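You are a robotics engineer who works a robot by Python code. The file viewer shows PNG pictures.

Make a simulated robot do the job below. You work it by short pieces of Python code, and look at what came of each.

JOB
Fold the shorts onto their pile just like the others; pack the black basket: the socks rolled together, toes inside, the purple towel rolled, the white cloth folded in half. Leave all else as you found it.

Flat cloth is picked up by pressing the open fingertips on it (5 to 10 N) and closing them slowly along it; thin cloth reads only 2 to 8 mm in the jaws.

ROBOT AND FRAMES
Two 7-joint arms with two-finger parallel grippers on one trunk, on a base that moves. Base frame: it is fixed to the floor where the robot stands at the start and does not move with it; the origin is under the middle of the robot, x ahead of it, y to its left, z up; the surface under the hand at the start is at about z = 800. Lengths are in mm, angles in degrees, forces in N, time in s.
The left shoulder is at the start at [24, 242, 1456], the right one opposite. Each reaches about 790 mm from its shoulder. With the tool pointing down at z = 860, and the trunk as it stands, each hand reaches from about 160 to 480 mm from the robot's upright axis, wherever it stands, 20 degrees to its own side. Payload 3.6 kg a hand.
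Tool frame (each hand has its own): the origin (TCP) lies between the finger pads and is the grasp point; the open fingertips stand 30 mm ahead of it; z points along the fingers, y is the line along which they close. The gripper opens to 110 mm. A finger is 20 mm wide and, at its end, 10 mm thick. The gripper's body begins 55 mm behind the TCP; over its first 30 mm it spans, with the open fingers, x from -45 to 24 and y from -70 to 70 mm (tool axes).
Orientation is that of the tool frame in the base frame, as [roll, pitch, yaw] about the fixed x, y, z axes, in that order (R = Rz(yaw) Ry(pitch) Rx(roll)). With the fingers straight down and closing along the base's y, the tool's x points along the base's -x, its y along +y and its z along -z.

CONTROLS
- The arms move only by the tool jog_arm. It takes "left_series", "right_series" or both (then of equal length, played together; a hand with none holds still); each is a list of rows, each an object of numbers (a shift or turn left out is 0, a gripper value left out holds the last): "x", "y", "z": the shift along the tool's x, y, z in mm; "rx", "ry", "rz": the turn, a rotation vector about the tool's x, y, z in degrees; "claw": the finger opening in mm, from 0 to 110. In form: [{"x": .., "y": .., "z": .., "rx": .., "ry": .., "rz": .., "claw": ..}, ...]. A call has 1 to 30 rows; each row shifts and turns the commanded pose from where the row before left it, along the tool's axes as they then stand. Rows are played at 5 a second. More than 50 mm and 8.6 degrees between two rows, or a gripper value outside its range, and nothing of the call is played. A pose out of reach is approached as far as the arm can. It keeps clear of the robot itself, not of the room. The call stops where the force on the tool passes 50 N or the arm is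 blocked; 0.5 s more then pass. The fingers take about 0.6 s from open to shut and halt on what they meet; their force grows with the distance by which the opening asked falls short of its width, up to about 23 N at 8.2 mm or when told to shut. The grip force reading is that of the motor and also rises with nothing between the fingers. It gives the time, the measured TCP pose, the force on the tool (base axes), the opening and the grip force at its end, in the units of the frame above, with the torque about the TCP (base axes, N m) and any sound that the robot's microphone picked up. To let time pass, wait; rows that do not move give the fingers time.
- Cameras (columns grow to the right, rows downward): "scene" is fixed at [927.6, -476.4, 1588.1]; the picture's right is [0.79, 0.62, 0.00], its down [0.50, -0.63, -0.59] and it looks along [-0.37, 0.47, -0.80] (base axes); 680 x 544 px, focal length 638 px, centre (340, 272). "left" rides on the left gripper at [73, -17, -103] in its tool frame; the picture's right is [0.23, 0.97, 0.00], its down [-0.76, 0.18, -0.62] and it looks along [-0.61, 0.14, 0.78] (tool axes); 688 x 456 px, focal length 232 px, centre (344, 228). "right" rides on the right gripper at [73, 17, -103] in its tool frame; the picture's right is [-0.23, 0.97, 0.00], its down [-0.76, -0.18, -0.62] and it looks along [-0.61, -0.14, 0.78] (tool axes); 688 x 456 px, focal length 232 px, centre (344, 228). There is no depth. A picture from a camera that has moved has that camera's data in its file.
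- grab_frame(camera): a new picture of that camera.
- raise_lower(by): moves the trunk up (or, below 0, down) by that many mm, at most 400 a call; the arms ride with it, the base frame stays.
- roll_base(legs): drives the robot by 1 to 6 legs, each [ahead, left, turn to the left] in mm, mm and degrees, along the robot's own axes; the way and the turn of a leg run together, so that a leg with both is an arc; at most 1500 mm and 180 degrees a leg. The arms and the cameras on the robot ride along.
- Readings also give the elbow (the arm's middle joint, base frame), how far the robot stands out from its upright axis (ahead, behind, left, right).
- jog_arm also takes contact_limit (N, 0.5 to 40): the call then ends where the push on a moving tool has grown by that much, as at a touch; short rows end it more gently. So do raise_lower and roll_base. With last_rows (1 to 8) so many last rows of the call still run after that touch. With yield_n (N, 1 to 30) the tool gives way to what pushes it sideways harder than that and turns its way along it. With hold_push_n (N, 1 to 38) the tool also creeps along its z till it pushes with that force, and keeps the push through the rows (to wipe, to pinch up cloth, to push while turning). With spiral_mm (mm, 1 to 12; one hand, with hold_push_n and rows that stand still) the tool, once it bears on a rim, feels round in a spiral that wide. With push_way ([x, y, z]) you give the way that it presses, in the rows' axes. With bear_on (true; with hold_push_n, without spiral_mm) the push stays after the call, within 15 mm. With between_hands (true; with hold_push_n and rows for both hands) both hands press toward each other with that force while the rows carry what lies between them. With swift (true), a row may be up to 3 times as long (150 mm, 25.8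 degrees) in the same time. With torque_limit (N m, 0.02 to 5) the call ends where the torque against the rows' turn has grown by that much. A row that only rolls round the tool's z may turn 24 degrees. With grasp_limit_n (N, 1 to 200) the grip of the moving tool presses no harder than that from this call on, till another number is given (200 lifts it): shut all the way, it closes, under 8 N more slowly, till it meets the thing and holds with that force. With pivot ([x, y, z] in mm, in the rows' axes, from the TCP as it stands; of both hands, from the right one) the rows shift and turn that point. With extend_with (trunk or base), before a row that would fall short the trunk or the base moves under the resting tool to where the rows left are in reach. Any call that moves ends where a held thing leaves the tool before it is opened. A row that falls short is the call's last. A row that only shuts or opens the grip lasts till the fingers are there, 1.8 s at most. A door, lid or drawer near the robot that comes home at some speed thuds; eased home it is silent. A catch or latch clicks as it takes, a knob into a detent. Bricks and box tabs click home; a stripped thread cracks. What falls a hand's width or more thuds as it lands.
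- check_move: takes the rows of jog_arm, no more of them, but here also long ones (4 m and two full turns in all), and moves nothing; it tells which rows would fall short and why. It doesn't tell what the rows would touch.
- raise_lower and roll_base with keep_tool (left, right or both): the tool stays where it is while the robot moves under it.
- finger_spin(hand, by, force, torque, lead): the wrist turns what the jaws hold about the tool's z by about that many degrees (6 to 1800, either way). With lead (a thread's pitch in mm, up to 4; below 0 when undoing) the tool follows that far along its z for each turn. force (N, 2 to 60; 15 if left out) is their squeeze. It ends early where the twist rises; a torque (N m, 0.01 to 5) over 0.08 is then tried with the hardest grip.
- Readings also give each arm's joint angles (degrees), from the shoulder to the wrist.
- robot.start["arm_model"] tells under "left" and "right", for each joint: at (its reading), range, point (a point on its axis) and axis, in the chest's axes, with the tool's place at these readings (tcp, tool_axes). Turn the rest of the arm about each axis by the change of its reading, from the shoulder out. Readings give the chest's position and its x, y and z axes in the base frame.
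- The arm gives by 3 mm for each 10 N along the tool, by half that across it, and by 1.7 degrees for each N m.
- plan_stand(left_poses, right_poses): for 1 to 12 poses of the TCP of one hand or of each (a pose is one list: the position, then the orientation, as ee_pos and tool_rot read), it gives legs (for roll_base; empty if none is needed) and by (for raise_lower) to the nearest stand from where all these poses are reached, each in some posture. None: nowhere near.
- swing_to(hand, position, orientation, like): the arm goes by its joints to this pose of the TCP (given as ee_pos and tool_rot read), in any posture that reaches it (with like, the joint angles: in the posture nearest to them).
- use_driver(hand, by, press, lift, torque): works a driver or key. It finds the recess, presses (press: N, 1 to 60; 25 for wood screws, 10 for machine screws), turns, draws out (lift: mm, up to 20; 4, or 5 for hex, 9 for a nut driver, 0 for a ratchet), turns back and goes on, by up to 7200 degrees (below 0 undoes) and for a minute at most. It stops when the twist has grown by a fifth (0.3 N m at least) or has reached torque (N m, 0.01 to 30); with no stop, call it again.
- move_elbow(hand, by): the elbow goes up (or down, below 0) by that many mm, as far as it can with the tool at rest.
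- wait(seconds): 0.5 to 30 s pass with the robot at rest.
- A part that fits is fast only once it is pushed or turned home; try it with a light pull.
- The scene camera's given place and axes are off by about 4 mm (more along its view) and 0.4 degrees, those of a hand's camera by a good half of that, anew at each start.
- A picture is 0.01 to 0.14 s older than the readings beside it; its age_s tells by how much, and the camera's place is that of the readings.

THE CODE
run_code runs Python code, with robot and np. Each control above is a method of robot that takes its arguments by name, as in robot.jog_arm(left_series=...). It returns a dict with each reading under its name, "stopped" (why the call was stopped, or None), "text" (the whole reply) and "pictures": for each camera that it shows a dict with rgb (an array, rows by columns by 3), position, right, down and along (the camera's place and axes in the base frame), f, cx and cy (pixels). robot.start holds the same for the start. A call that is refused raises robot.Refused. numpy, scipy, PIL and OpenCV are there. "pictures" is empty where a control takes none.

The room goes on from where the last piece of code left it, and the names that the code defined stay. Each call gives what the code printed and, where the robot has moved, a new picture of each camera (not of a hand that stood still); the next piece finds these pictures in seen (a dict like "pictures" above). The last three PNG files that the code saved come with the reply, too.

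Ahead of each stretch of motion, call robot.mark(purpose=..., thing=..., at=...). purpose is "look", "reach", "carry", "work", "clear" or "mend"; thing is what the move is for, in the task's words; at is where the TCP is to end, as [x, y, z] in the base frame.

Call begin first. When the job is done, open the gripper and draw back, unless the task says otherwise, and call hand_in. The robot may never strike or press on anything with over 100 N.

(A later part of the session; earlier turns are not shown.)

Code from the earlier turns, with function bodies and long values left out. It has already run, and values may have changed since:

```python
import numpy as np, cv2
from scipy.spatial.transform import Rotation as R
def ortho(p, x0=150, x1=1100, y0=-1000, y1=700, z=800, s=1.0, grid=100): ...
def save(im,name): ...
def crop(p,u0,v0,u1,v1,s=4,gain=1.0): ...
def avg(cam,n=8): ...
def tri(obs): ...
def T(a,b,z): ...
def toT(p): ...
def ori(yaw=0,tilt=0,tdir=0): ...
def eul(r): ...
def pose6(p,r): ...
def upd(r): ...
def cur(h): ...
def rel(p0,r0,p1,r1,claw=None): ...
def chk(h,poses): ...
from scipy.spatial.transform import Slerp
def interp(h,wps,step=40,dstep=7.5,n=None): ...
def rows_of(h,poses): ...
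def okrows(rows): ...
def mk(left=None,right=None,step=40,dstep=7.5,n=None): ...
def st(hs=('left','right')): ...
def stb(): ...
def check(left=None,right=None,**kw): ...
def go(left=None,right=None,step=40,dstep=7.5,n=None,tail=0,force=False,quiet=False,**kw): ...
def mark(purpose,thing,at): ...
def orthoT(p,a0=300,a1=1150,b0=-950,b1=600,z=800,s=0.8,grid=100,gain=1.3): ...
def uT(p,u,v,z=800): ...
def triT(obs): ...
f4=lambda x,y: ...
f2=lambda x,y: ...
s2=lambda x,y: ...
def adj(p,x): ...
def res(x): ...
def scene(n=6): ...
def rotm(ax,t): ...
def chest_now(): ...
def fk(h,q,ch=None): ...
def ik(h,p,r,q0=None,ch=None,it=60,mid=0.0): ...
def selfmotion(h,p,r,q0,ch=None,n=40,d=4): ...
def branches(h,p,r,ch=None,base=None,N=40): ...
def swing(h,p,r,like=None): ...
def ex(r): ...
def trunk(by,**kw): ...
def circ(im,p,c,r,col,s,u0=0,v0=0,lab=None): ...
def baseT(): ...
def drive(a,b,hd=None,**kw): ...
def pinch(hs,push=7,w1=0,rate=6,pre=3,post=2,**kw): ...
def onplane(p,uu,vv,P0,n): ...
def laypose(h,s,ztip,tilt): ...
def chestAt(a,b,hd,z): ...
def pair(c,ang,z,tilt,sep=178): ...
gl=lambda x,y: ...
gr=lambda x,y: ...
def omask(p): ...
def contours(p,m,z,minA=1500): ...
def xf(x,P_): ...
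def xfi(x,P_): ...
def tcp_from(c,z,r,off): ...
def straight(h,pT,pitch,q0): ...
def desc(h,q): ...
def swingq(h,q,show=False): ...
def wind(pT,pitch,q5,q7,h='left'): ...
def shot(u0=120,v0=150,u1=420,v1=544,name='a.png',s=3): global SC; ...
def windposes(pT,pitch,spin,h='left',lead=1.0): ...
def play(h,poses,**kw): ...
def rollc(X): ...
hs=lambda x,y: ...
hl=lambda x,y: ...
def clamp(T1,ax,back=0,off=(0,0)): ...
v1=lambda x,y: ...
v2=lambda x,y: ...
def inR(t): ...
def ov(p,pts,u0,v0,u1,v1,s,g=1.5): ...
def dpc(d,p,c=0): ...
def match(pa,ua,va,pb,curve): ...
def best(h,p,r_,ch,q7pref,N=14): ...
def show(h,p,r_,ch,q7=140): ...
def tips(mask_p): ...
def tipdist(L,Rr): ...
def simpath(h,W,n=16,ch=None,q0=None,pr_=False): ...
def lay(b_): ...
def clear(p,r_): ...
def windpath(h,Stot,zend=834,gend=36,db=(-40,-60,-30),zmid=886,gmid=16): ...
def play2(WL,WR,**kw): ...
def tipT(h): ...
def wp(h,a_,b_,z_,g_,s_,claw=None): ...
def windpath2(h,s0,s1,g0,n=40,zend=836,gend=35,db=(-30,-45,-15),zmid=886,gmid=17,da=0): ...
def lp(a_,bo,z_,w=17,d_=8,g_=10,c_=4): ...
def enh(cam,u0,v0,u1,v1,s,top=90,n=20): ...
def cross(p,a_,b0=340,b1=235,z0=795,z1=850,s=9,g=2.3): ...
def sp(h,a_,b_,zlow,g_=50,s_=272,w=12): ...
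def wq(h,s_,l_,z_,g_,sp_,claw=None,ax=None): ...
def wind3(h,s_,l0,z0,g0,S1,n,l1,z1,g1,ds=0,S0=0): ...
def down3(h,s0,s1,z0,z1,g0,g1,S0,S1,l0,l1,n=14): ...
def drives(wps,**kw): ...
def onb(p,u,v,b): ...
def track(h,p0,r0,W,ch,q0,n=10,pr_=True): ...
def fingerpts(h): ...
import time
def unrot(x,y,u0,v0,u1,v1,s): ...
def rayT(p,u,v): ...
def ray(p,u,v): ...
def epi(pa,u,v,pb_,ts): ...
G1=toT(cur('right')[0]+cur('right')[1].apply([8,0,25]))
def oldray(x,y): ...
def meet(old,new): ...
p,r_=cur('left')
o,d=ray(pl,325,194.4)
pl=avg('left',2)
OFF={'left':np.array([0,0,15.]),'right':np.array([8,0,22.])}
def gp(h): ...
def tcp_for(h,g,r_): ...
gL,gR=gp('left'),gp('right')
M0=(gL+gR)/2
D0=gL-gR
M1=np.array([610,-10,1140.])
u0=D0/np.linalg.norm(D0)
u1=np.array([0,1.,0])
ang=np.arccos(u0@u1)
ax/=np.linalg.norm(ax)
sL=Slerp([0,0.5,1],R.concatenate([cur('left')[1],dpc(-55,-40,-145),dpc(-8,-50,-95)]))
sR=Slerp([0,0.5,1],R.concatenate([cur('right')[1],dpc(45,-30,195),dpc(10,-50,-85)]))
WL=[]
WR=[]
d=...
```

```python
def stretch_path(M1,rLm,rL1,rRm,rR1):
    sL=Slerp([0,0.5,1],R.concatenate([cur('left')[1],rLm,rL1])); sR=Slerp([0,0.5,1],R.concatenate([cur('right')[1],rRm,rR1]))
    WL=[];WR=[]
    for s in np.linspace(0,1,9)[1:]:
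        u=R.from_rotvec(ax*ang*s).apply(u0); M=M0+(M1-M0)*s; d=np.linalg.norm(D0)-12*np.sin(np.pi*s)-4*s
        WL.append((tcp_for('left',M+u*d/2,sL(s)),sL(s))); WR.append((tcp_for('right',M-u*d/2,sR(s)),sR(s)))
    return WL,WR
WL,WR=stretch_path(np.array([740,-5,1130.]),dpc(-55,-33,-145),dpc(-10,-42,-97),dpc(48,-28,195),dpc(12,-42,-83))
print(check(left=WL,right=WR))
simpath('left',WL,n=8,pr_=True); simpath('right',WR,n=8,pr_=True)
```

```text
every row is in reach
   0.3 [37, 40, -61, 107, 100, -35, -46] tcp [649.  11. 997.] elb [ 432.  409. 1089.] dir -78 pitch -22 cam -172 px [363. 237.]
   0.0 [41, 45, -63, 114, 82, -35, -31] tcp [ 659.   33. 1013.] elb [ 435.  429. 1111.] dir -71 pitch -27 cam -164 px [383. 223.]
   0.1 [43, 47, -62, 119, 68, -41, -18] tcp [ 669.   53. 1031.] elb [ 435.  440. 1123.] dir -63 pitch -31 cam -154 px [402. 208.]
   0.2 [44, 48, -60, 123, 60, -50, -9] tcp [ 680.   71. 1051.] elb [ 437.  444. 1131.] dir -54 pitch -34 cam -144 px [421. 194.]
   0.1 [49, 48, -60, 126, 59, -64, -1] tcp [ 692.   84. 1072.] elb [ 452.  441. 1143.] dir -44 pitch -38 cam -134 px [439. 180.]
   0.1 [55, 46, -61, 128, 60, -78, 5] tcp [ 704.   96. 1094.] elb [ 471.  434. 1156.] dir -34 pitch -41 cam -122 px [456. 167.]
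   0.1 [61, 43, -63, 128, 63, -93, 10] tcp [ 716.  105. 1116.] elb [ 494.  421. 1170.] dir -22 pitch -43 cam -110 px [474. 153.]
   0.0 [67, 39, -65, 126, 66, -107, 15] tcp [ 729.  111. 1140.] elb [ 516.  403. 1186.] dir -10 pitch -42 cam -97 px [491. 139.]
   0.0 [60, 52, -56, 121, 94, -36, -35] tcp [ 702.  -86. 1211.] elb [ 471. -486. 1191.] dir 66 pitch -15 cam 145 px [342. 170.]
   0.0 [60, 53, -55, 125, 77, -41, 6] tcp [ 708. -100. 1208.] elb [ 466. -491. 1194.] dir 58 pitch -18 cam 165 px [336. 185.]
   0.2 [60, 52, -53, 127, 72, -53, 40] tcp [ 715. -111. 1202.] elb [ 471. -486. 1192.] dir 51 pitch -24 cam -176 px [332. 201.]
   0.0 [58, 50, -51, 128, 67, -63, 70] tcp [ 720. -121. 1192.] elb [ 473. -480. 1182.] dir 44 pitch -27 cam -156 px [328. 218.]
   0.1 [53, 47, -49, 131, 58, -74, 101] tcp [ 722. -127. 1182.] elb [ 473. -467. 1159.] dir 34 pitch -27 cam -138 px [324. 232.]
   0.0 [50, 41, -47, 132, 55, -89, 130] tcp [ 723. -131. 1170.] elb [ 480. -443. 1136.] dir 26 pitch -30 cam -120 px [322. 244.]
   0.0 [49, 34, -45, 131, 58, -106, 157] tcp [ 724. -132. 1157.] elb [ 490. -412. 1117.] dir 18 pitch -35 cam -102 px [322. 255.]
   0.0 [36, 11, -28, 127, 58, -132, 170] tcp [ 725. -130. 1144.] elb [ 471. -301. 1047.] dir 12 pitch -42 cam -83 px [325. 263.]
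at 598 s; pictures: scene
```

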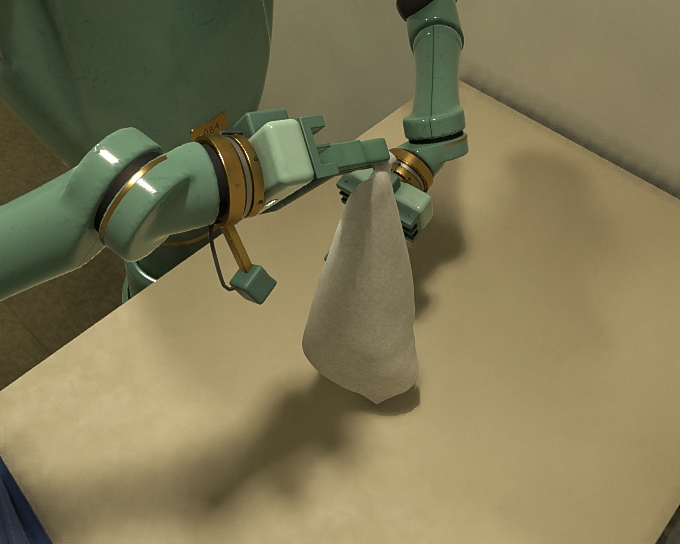

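```python
def slope(s,inw): return dpc(0,-s,-90)*R.from_euler('y',inw,degrees=True)   # inw>0: fingers turn toward +b
print(toT(slope(40,20).apply([0,0,1])).round(2))
for inR,sl in ((20,35),(30,35),(30,28)):
    WL,WR=stretch_path(np.array([740,-5,1130.]),dpc(-55,-30,-145),slope(sl,-12),dpc(52,-25,190),slope(sl,inR))
    print(inR,sl,check(left=WL,right=WR))
    for h,W,sg,inw in (('left',WL,1,-12),('right',WR,-1,inR)):
        e,q=simpath(h,W,n=12); print(h,round(e,1),q.round())
        pts=[((760,1095),sl),((850,1010),40),((900,950),45),((850,880),42),((775,825),33)]
        track(h,W[-1][0],W[-1][1],[(tcp_for(h,(a_,-5+sg*115,z_),slope(s_,inw)),slope(s_,inw)) for (a_,z_),s_ in pts],None,q,n=4)
```

```text
[ 0.72  0.34 -0.6 ]
20 35 every row is in reach
left 0.1 [ 56.  40. -58. 130.  52. -98.   5.]
    0.0 [53, 40, -60, 124, 45, -88, 1] elb [ 483.  410. 1139.]
    0.0 [55, 32, -65, 95, 41, -66, -14] elb [ 506.  370. 1130.]
    0.0 [59, 23, -68, 70, 45, -52, -27] elb [ 530.  326. 1131.]
    0.0 [47, 25, -68, 75, 26, -46, -18] elb [ 489.  336. 1087.]
    0.0 [28, 26, -61, 82, -10, -40, -3] elb [ 411.  342. 1034.]
right 0.2 [ 38.  32. -37. 131.  53. -95. 165.]
    0.0 [35, 32, -38, 125, 47, -85, 159] elb [ 448. -407. 1073.]
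    0.0 [41, 26, -42, 95, 45, -65, 143] elb [ 476. -374. 1076.]
    0.0 [47, 19, -45, 71, 50, -54, 130] elb [ 507. -338. 1089.]
    0.0 [35, 21, -45, 76, 36, -43, 132] elb [ 458. -347. 1050.]
    0.0 [16, 20, -39, 82, 8, -27, 135] elb [ 370. -344. 1006.]
30 35 every row is in reach
left 0.1 [ 56.  40. -58. 130.  52. -98.   5.]
    0.0 [53, 40, -60, 124, 45, -88, 1] elb [ 483.  410. 1139.]
    0.0 [55, 32, -65, 95, 41, -66, -14] elb [ 506.  370. 1130.]
    0.0 [59, 23, -68, 70, 45, -52, -27] elb [ 530.  326. 1131.]
    0.0 [47, 25, -68, 75, 26, -46, -18] elb [ 489.  336. 1087.]
    0.0 [28, 26, -61, 82, -10, -40, -3] elb [ 411.  342. 1034.]
right 0.1 [ 39.  41. -38. 128.  58. -75. 156.]
    0.0 [36, 40, -39, 122, 54, -67, 150] elb [ 440. -441. 1094.]
    0.0 [43, 31, -44, 91, 59, -52, 129] elb [ 476. -397. 1090.]
    0.0 [49, 22, -48, 66, 70, -45, 111] elb [ 510. -352. 1100.]
    0.0 [38, 24, -48, 71, 60, -33, 108] elb [ 465. -363. 1062.]
    0.0 [20, 25, -43, 78, 40, -16, 105] elb [ 388. -368. 1021.]
30 28 every row is in reach
left 0.1 [ 50.  40. -57. 132.  40. -93.   2.]
    0.0 [48, 40, -59, 125, 32, -84, -1] elb [ 468.  409. 1121.]
    0.0 [55, 32, -64, 95, 41, -66, -15] elb [ 505.  369. 1128.]
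    0.0 [58, 23, -67, 70, 45, -53, -28] elb [ 529.  325. 1129.]
    0.0 [47, 25, -67, 75, 26, -46, -19] elb [ 488.  335. 1085.]
    0.0 [27, 26, -60, 82, -10, -40, -4] elb [ 410.  341. 1032.]
right 0.1 [ 32.  38. -33. 130.  49. -71. 149.]
    0.3 [29, 37, -34, 123, 45, -62, 143] elb [ 419. -429. 1070.]
    0.3 [41, 29, -42, 91, 59, -54, 128] elb [ 474. -391. 1084.]
    0.3 [48, 21, -45, 66, 69, -46, 110] elb [ 508. -348. 1095.]
    0.3 [37, 23, -45, 71, 60, -34, 107] elb [ 462. -358. 1057.]
    0.3 [20, 24, -42, 78, 42, -16, 102] elb [ 386. -366. 1019.]
at 598 s; pictures: scene
```

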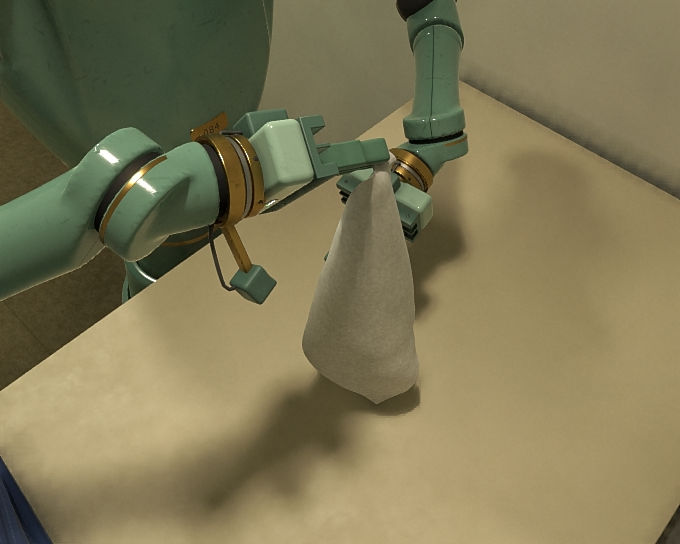

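```python
WL,WR=stretch_path(np.array([740,-5,1130.]),dpc(-55,-30,-145),slope(35,-8),dpc(52,-25,190),slope(35,24))
mark('work','white cloth',WL[-1][0])
r=go(left=WL,right=WR,n=26,tail=4)
print(gp('left').round(),gp('right').round())
ps=scene(1); pl=avg('left',1); pr=avg('right',1)
save(crop(ps,260,100,620,460,3,1.2),'s.png')
```

```text
["left joints allow a turn about the tool's z of: [230.0, -180.0]", "right joints allow a turn about the tool's z of: [40.0, -360.0]"]
left T [ 727.6  112.  1138.1] z [ 0.81 -0.14 -0.57] y [0.57 0.01 0.82] w 3.4 g 22.8 F [ 0.   0.  -0.4] q [56, 37, -58, 130, 53, -106, 9] elb [ 495.  399. 1144.]
right T [ 726.1 -134.5 1138.8] z [ 0.75  0.4  -0.52] y [ 0.57 -0.01  0.82] w 2.6 g 22.9 F [-0.1  1.   1.1] q [36, 34, -34, 130, 55, -89, 160] elb [ 449. -414. 1081.]
[ 740.  110. 1130.] [ 740. -118. 1129.]
at 604 s; pictures: scene, right, left, s.png
```

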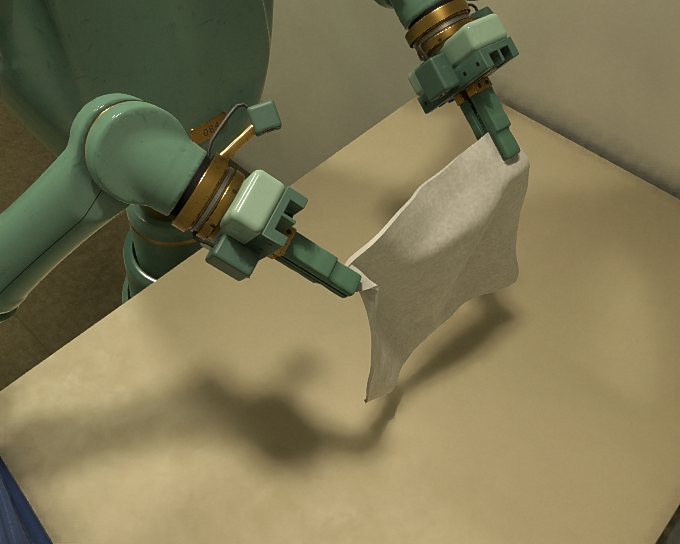

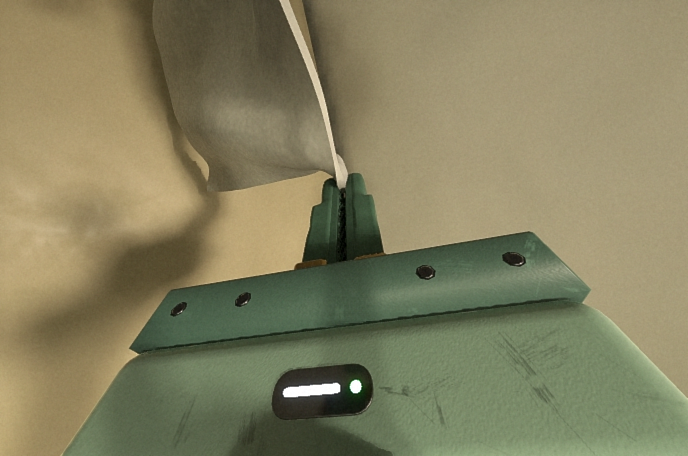

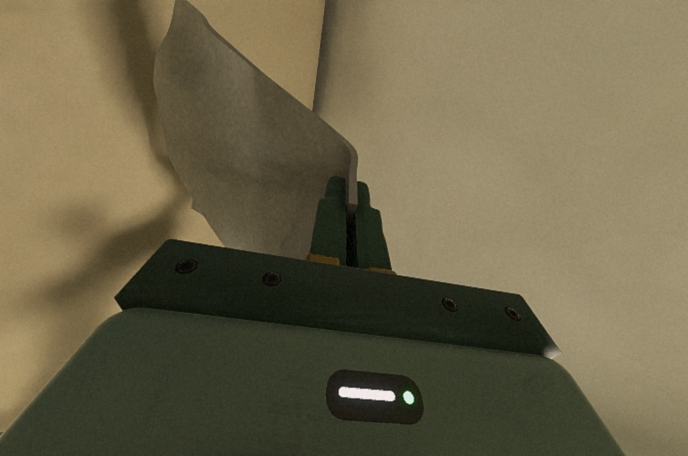

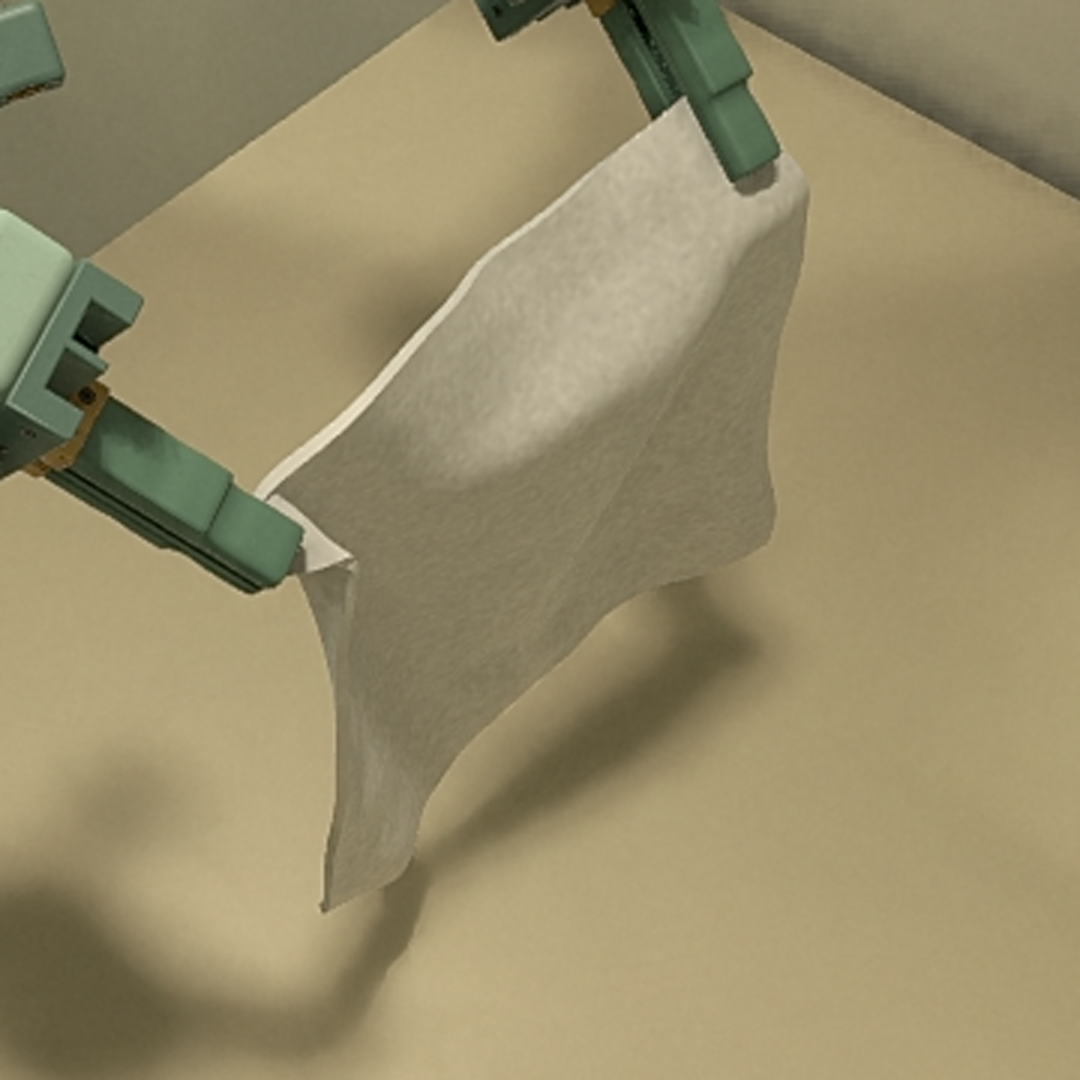

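```python
time.sleep(1.0)
ps=scene(4); pl=avg('left',4); pr=avg('right',4)
save(crop(ps,320,240,440,420,6,1.2),'s.png'); save(crop(pl,130,0,400,260,4,1.3),'l.png'); save(crop(pr,130,0,400,260,4,1.3),'r.png')
```

```text
at 606 s; pictures: s.png, l.png, r.png
```

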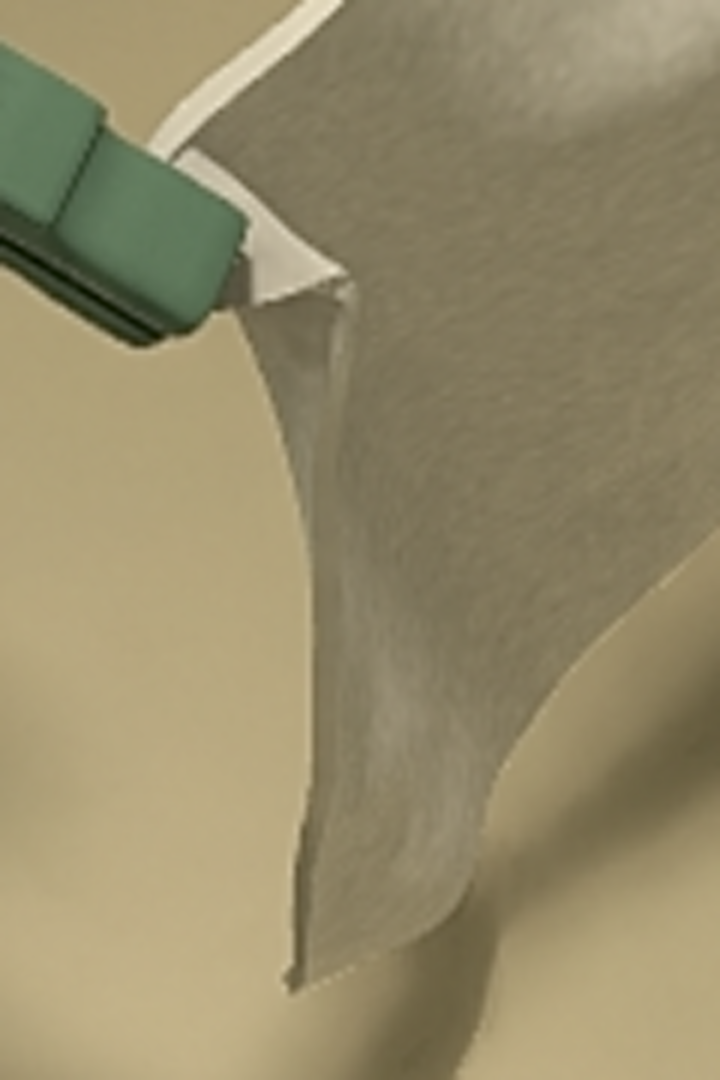

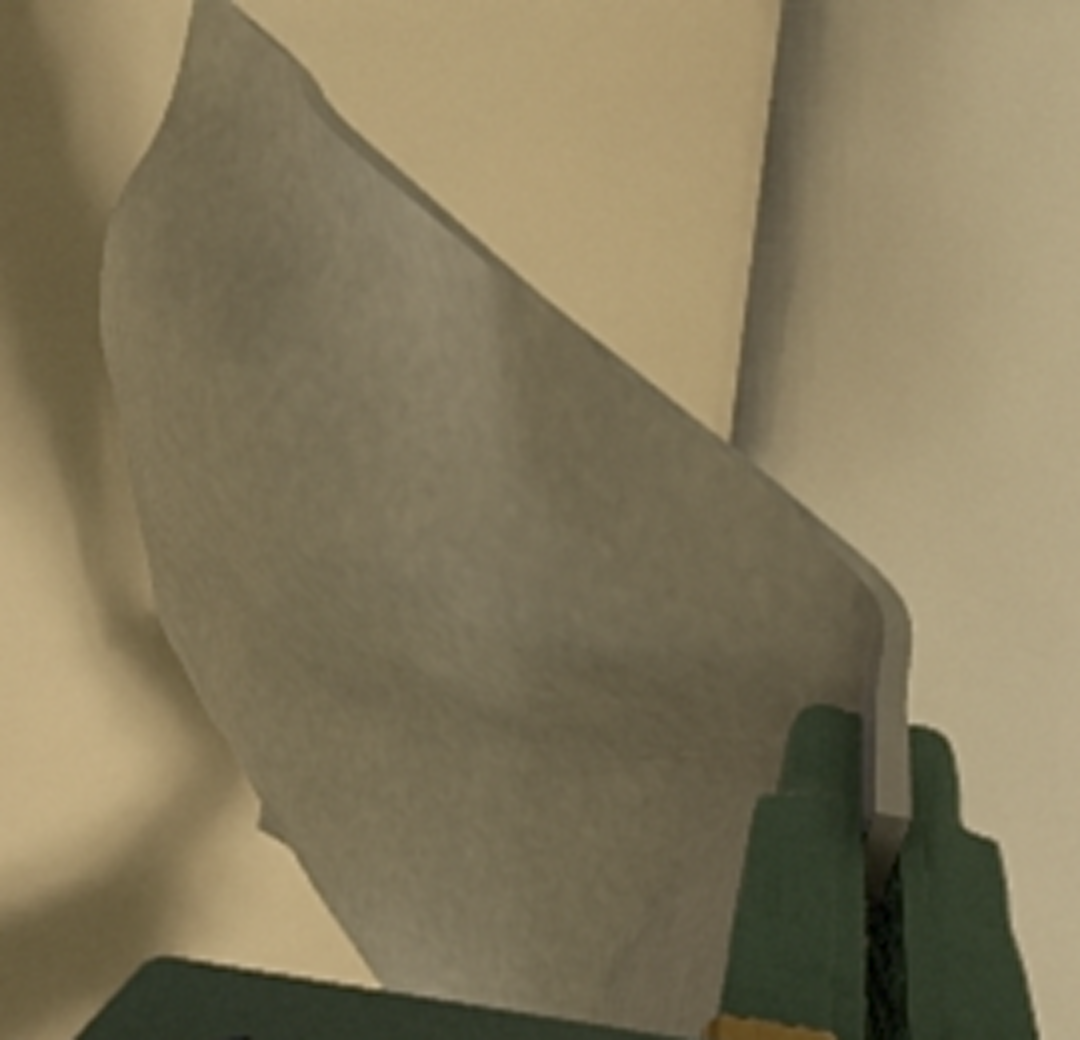

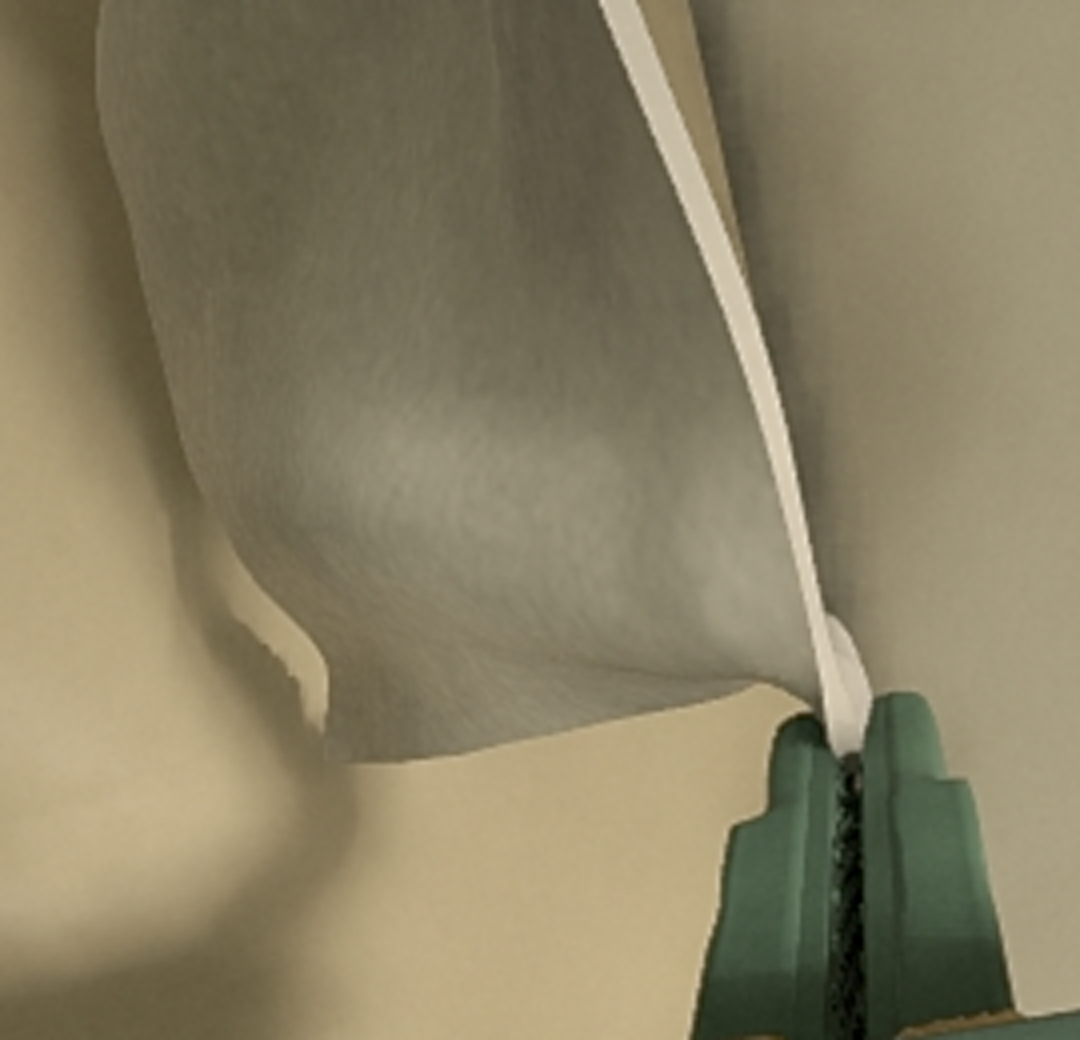

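```python
print('BR',triT([(ps,320+292/6,240+992/6),(pr,130+328/4,762/4),(pl,130+260/4,826/4)]))
save(crop(ps,440,110,560,320,5,1.2),'s.png')
print('BL',triT([(ps,517,281),(pl,182,-3)]))
print('TRtip',[(t,(rayT(ps,320+345/6,240+280/6)[0]+t*rayT(ps,320+345/6,240+280/6)[1]).round().tolist()) for t in (540,555,570,585)])
p,r_=cur('left'); o,d=ray(pl,130+888/4,817/4)
for t in (110,115,120): X=o+d*t; print(toT(X).round(),r_.inv().apply(X-p).round())
```

```text
BR (array([763.6, -97.3, 865.8]), [[-2.1, -0.6], [-0.2, -0.1], [1.4, -1.2]])
BL (array([790.8, 159.8, 900.1]), [[-3.2, 0.3], [3.7, -3.0]])
TRtip [(540, [777.0, -119.0, 1150.0]), (555, [772.0, -112.0, 1138.0]), (570, [767.0, -105.0, 1126.0]), (585, [761.0, -98.0, 1113.0])]
[ 722.  130. 1141.] [16. -1. -9.]
[ 725.  126. 1140.] [14.  0. -5.]
[ 729.  123. 1138.] [11.  1. -1.]
at 606 s; pictures: s.png
```

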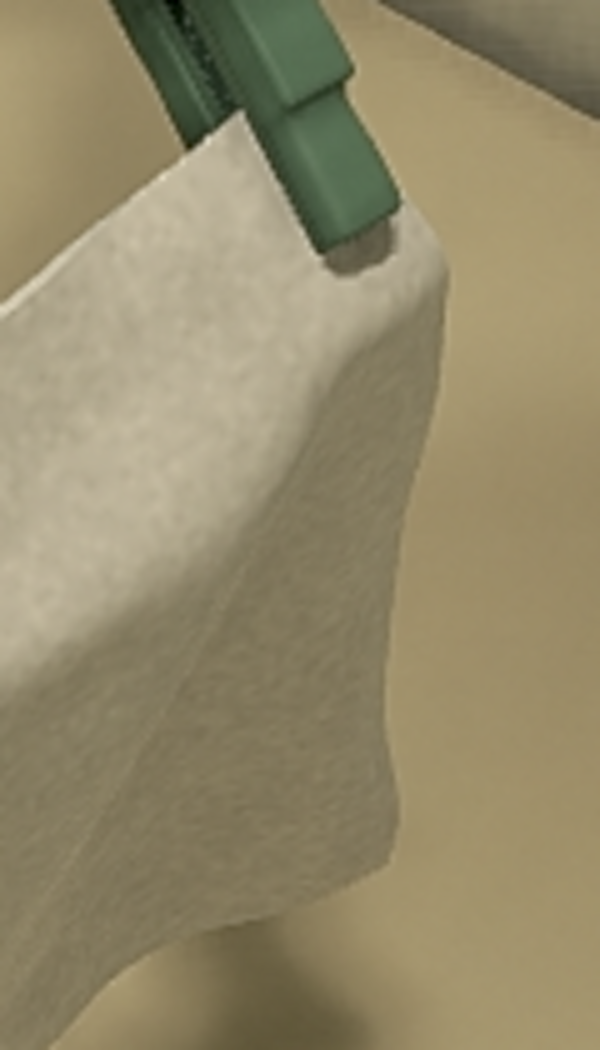

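```python
def both(pts,inL=-8,inR=24):
    WL=[];WR=[]
    for (gl,gr,s_) in pts:
        WL.append((tcp_for('left',gl,slope(s_,inL)),slope(s_,inL))); WR.append((tcp_for('right',gr,slope(s_,inR)),slope(s_,inR)))
    return WL,WR
WL,WR=both([((742,111,1075),(742,-120,1092),40),((790,111,1040),(790,-120,1056),42),((860,111,1000),(860,-120,1014),45),((895,111,975),(895,-120,987),45)])
print(check(left=WL,right=WR))
mark('work','white cloth',WL[-1][0])
r=go(left=WL,right=WR,step=24,tail=2)
ps=scene(2); pl=avg('left',2); pr=avg('right',2)
save(crop(ps,320,200,680,520,3,1.2),'s.png')
```

```text
every row is in reach
["left joints allow a turn about the tool's z of: [210.0, -210.0]", "right joints allow a turn about the tool's z of: [80.0, -360.0]"]
left T [884.  113.  985.6] z [ 0.7  -0.14 -0.7 ] y [ 0.7  -0.    0.71] w 3.4 g 23.3 F [-0.2 -0.   0.1] q [58, 23, -64, 76, 44, -63, -22] elb [ 529.  326. 1131.]
right T [ 882.1 -136.2  999.3] z [ 0.65  0.41 -0.64] y [0.7  0.   0.71] w 2.6 g 23.3 F [-0.5  1.   1. ] q [46, 20, -39, 77, 57, -60, 126] elb [ 503. -345. 1089.]
at 608 s; pictures: scene, right, left, s.png
```

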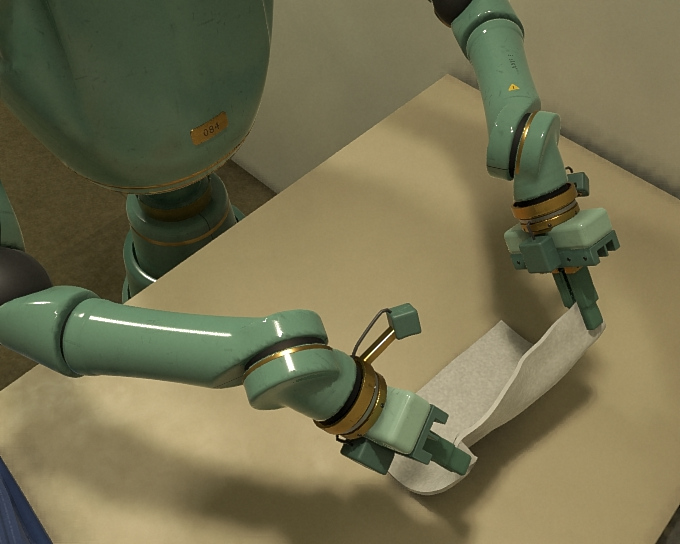

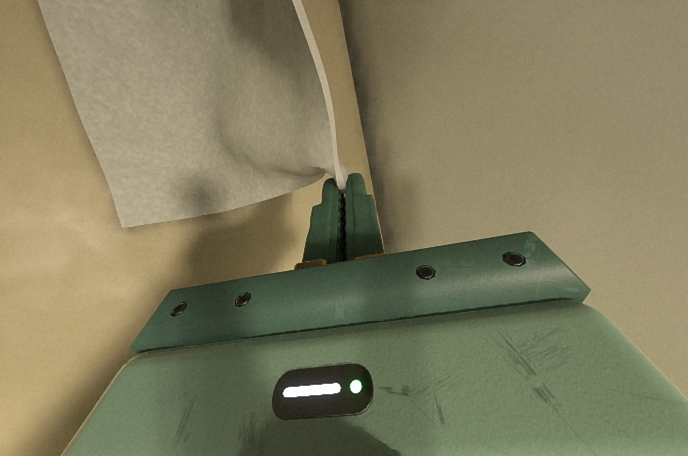

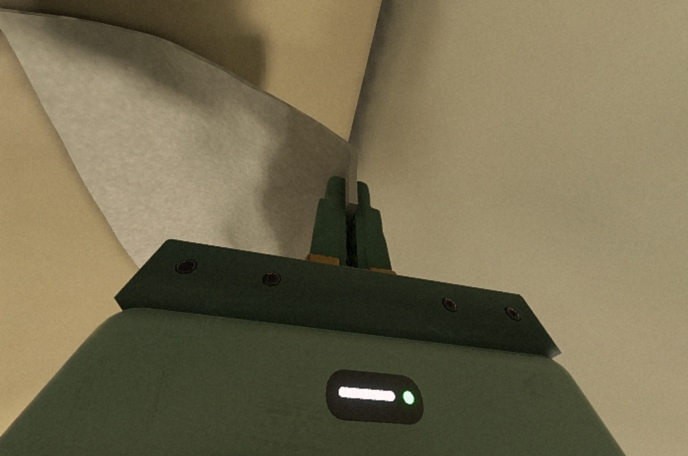

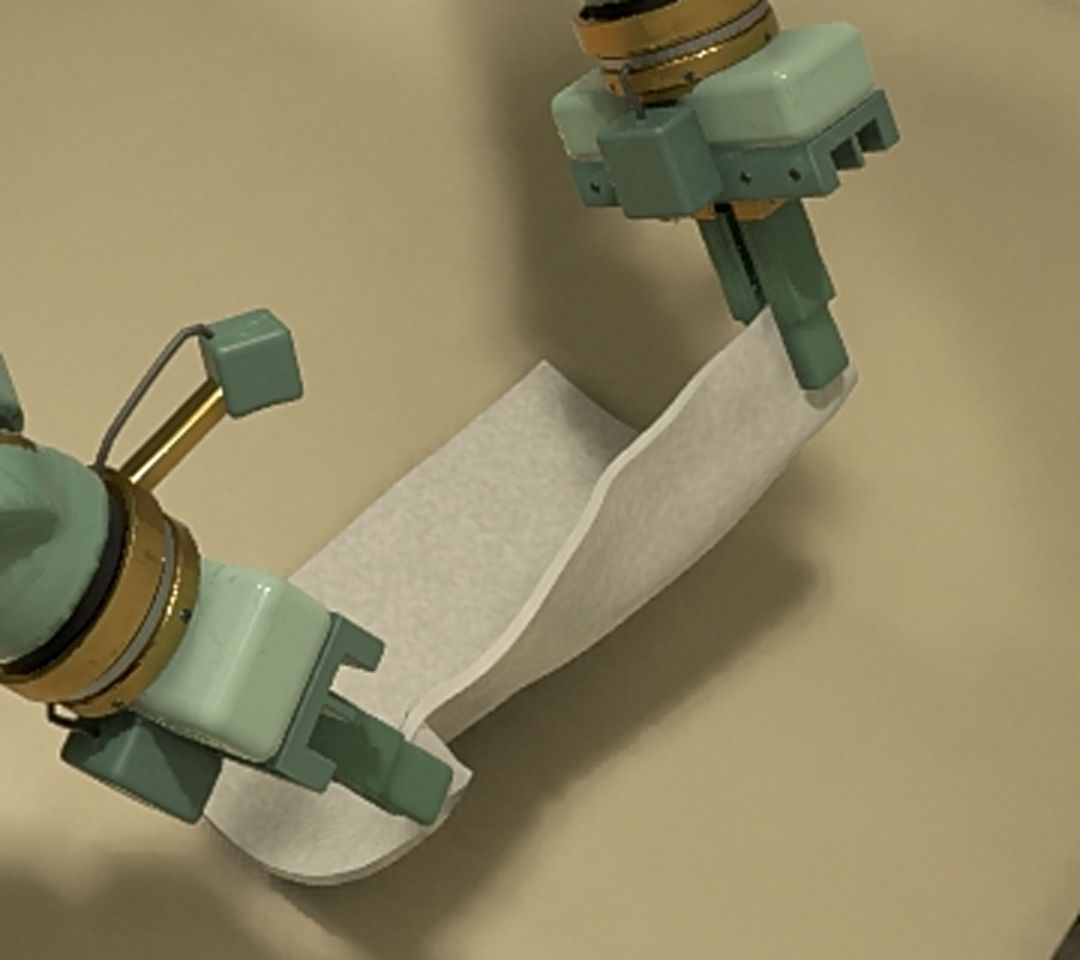

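```python
pl=avg('left',4); pr=avg('right',4); ps=scene(4)
save(orthoT(pr,720,920,-220,60,z=805,s=3,grid=20),'r.png'); save(orthoT(pl,720,920,-60,220,z=800,s=3,grid=20),'l.png')
print('BR right cam',uT(pr,122,227,806),'edge',uT(pr,38,0,806))
print('BL scene',uT(ps,501.7,320,804),'edge',uT(ps,320+292/3,200+577/3,804),'left cam',uT(pl,0,28,801),uT(pl,140,265,801))
```

```text
BR right cam [ 777.3 -118.   806. ] edge [787.2  60.5 806. ]
BL scene [794.1 163.1 804. ] edge [782.  -12.5 804. ] left cam [792.9 143.5 801. ] [782.3 -72.1 801. ]
at 608 s; pictures: r.png, l.png
```

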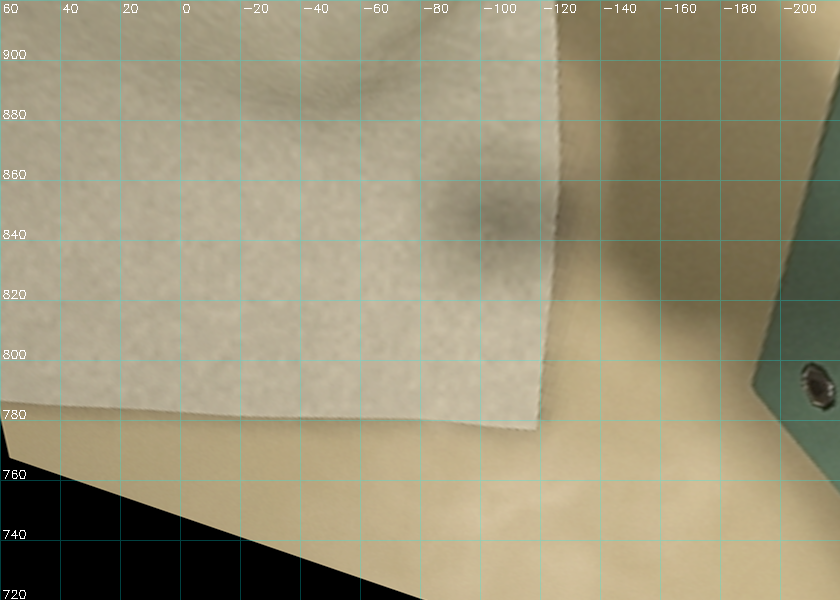

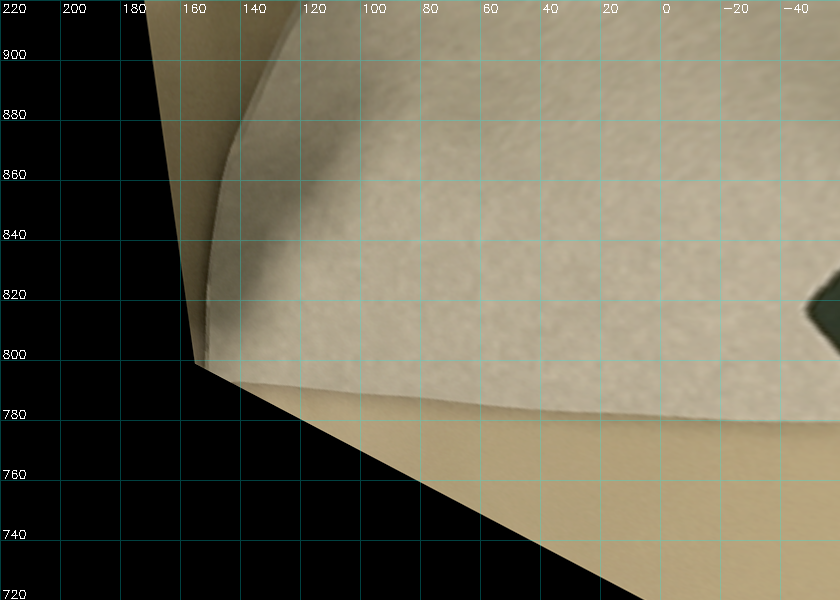

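```python
WL,WR=both([((915,120,935),(905,-111,948),45),((905,128,900),(885,-102,912),45),((870,134,862),(843,-96,870),44),((835,135,842),(806,-95,846),43)])
print(check(left=WL,right=WR), clear(*WL[-1]),clear(*WR[-1]))
mark('work','white cloth',WL[-1][0])
r=go(left=WL,right=WR,step=16,tail=2)
ps=scene(3); pl=avg('left',3); pr=avg('right',3)
save(crop(ps,340,240,640,520,3.5,1.2),'s.png')
```

```text
every row is in reach 835.8025449710689 828.0771843427614
["left joints allow a turn about the tool's z of: [230.0, -160.0]", "right joints allow a turn about the tool's z of: [80.0, -360.0]"]
left T [824.5 136.9 851.9] z [ 0.72 -0.14 -0.68] y [0.69 0.   0.73] w 3.4 g 23.1 F [0.2 0.  0.1] q [42, 25, -66, 73, 21, -46, -16] elb [ 473.  337. 1072.]
right T [ 794.3 -111.1  857.6] z [ 0.66  0.41 -0.63] y [ 0.69 -0.    0.73] w 2.6 g 22.9 F [0.4 1.  1.2] q [26, 18, -40, 78, 36, -40, 125] elb [ 422. -333. 1023.]
at 611 s; pictures: scene, right, left, s.png
```

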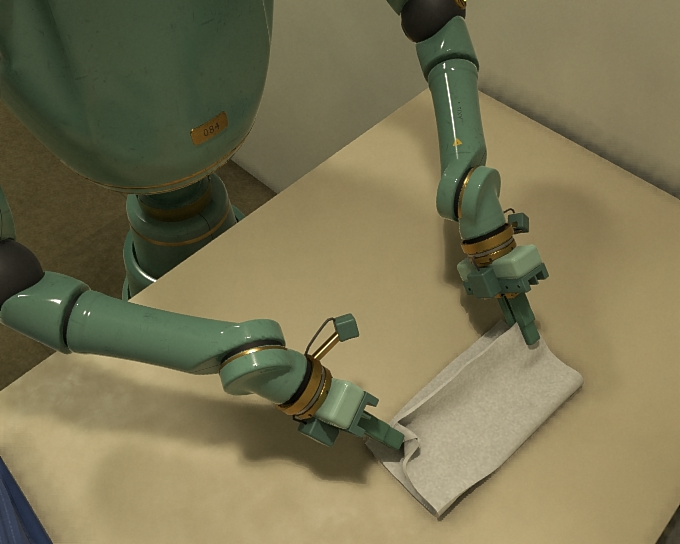

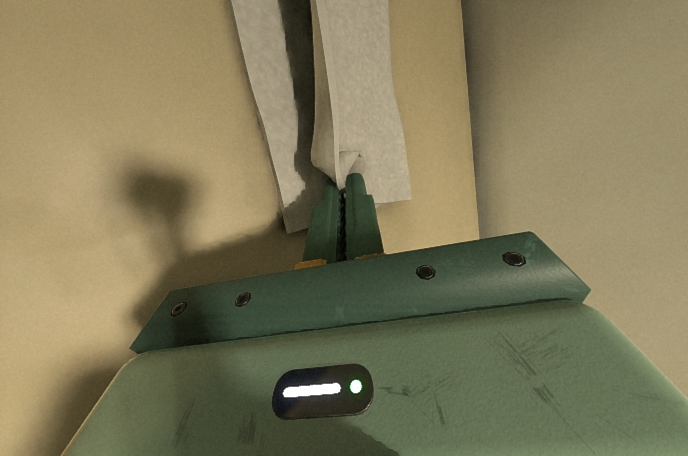

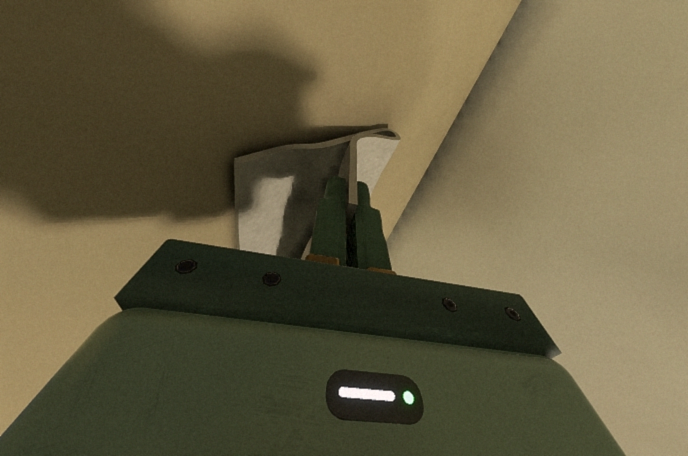

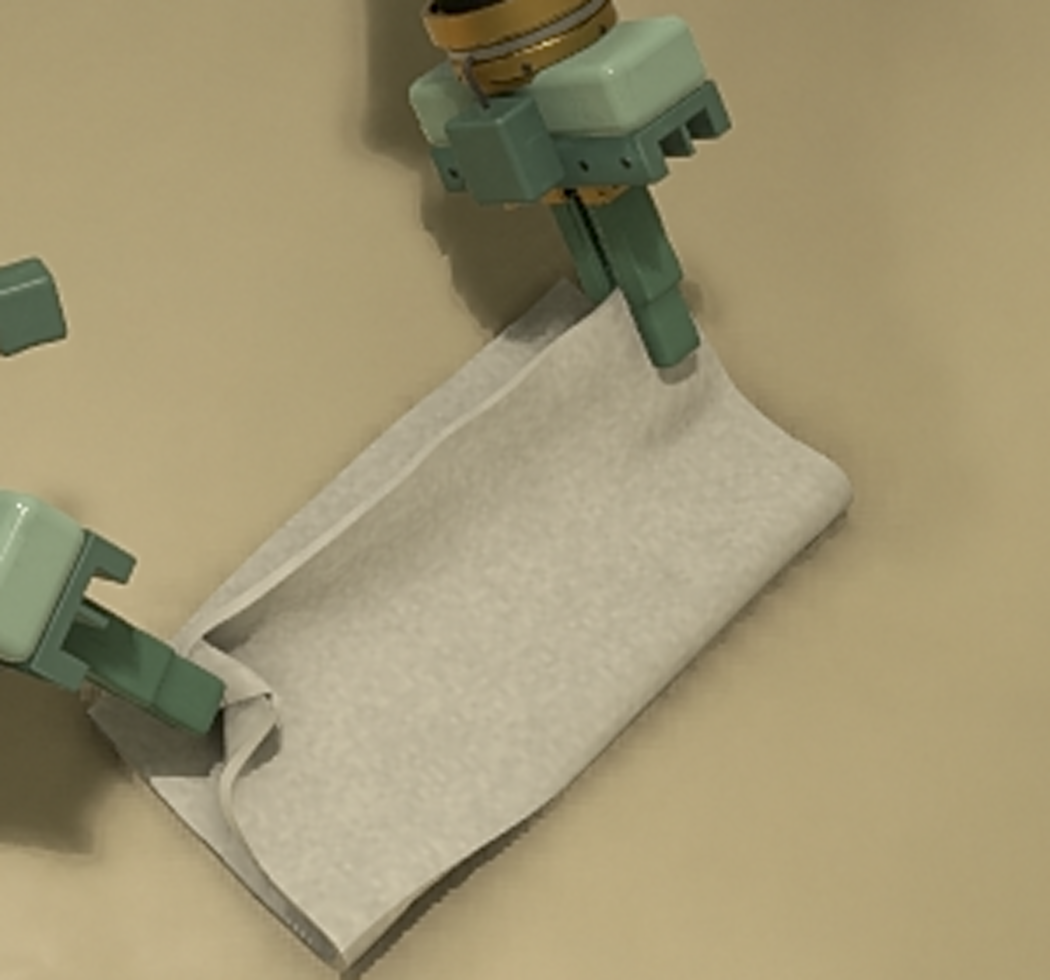

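```python
ps=scene(8); pl=avg('left',6); pr=avg('right',6)
save(orthoT(ps,740,960,-160,200,z=806,s=3.5,grid=20,gain=1.1),'s.png')
save(crop(pr,260,110,430,260,6,1.3),'r.png'); save(crop(pl,220,100,420,270,5,1.5),'l.png')
print('BR',uT(pr,286,233,806),'BL',uT(pl,234,158,801),'foldL',uT(pl,399,136,812),'foldR',uT(pr,411,199,812))
```

```text
BR [ 781.6 -119.1  806. ] BL [791.  154.1 801. ] foldL [927.7 147.  812. ] foldR [ 924.8 -130.   812. ]
at 611 s; pictures: s.png, r.png, l.png
```

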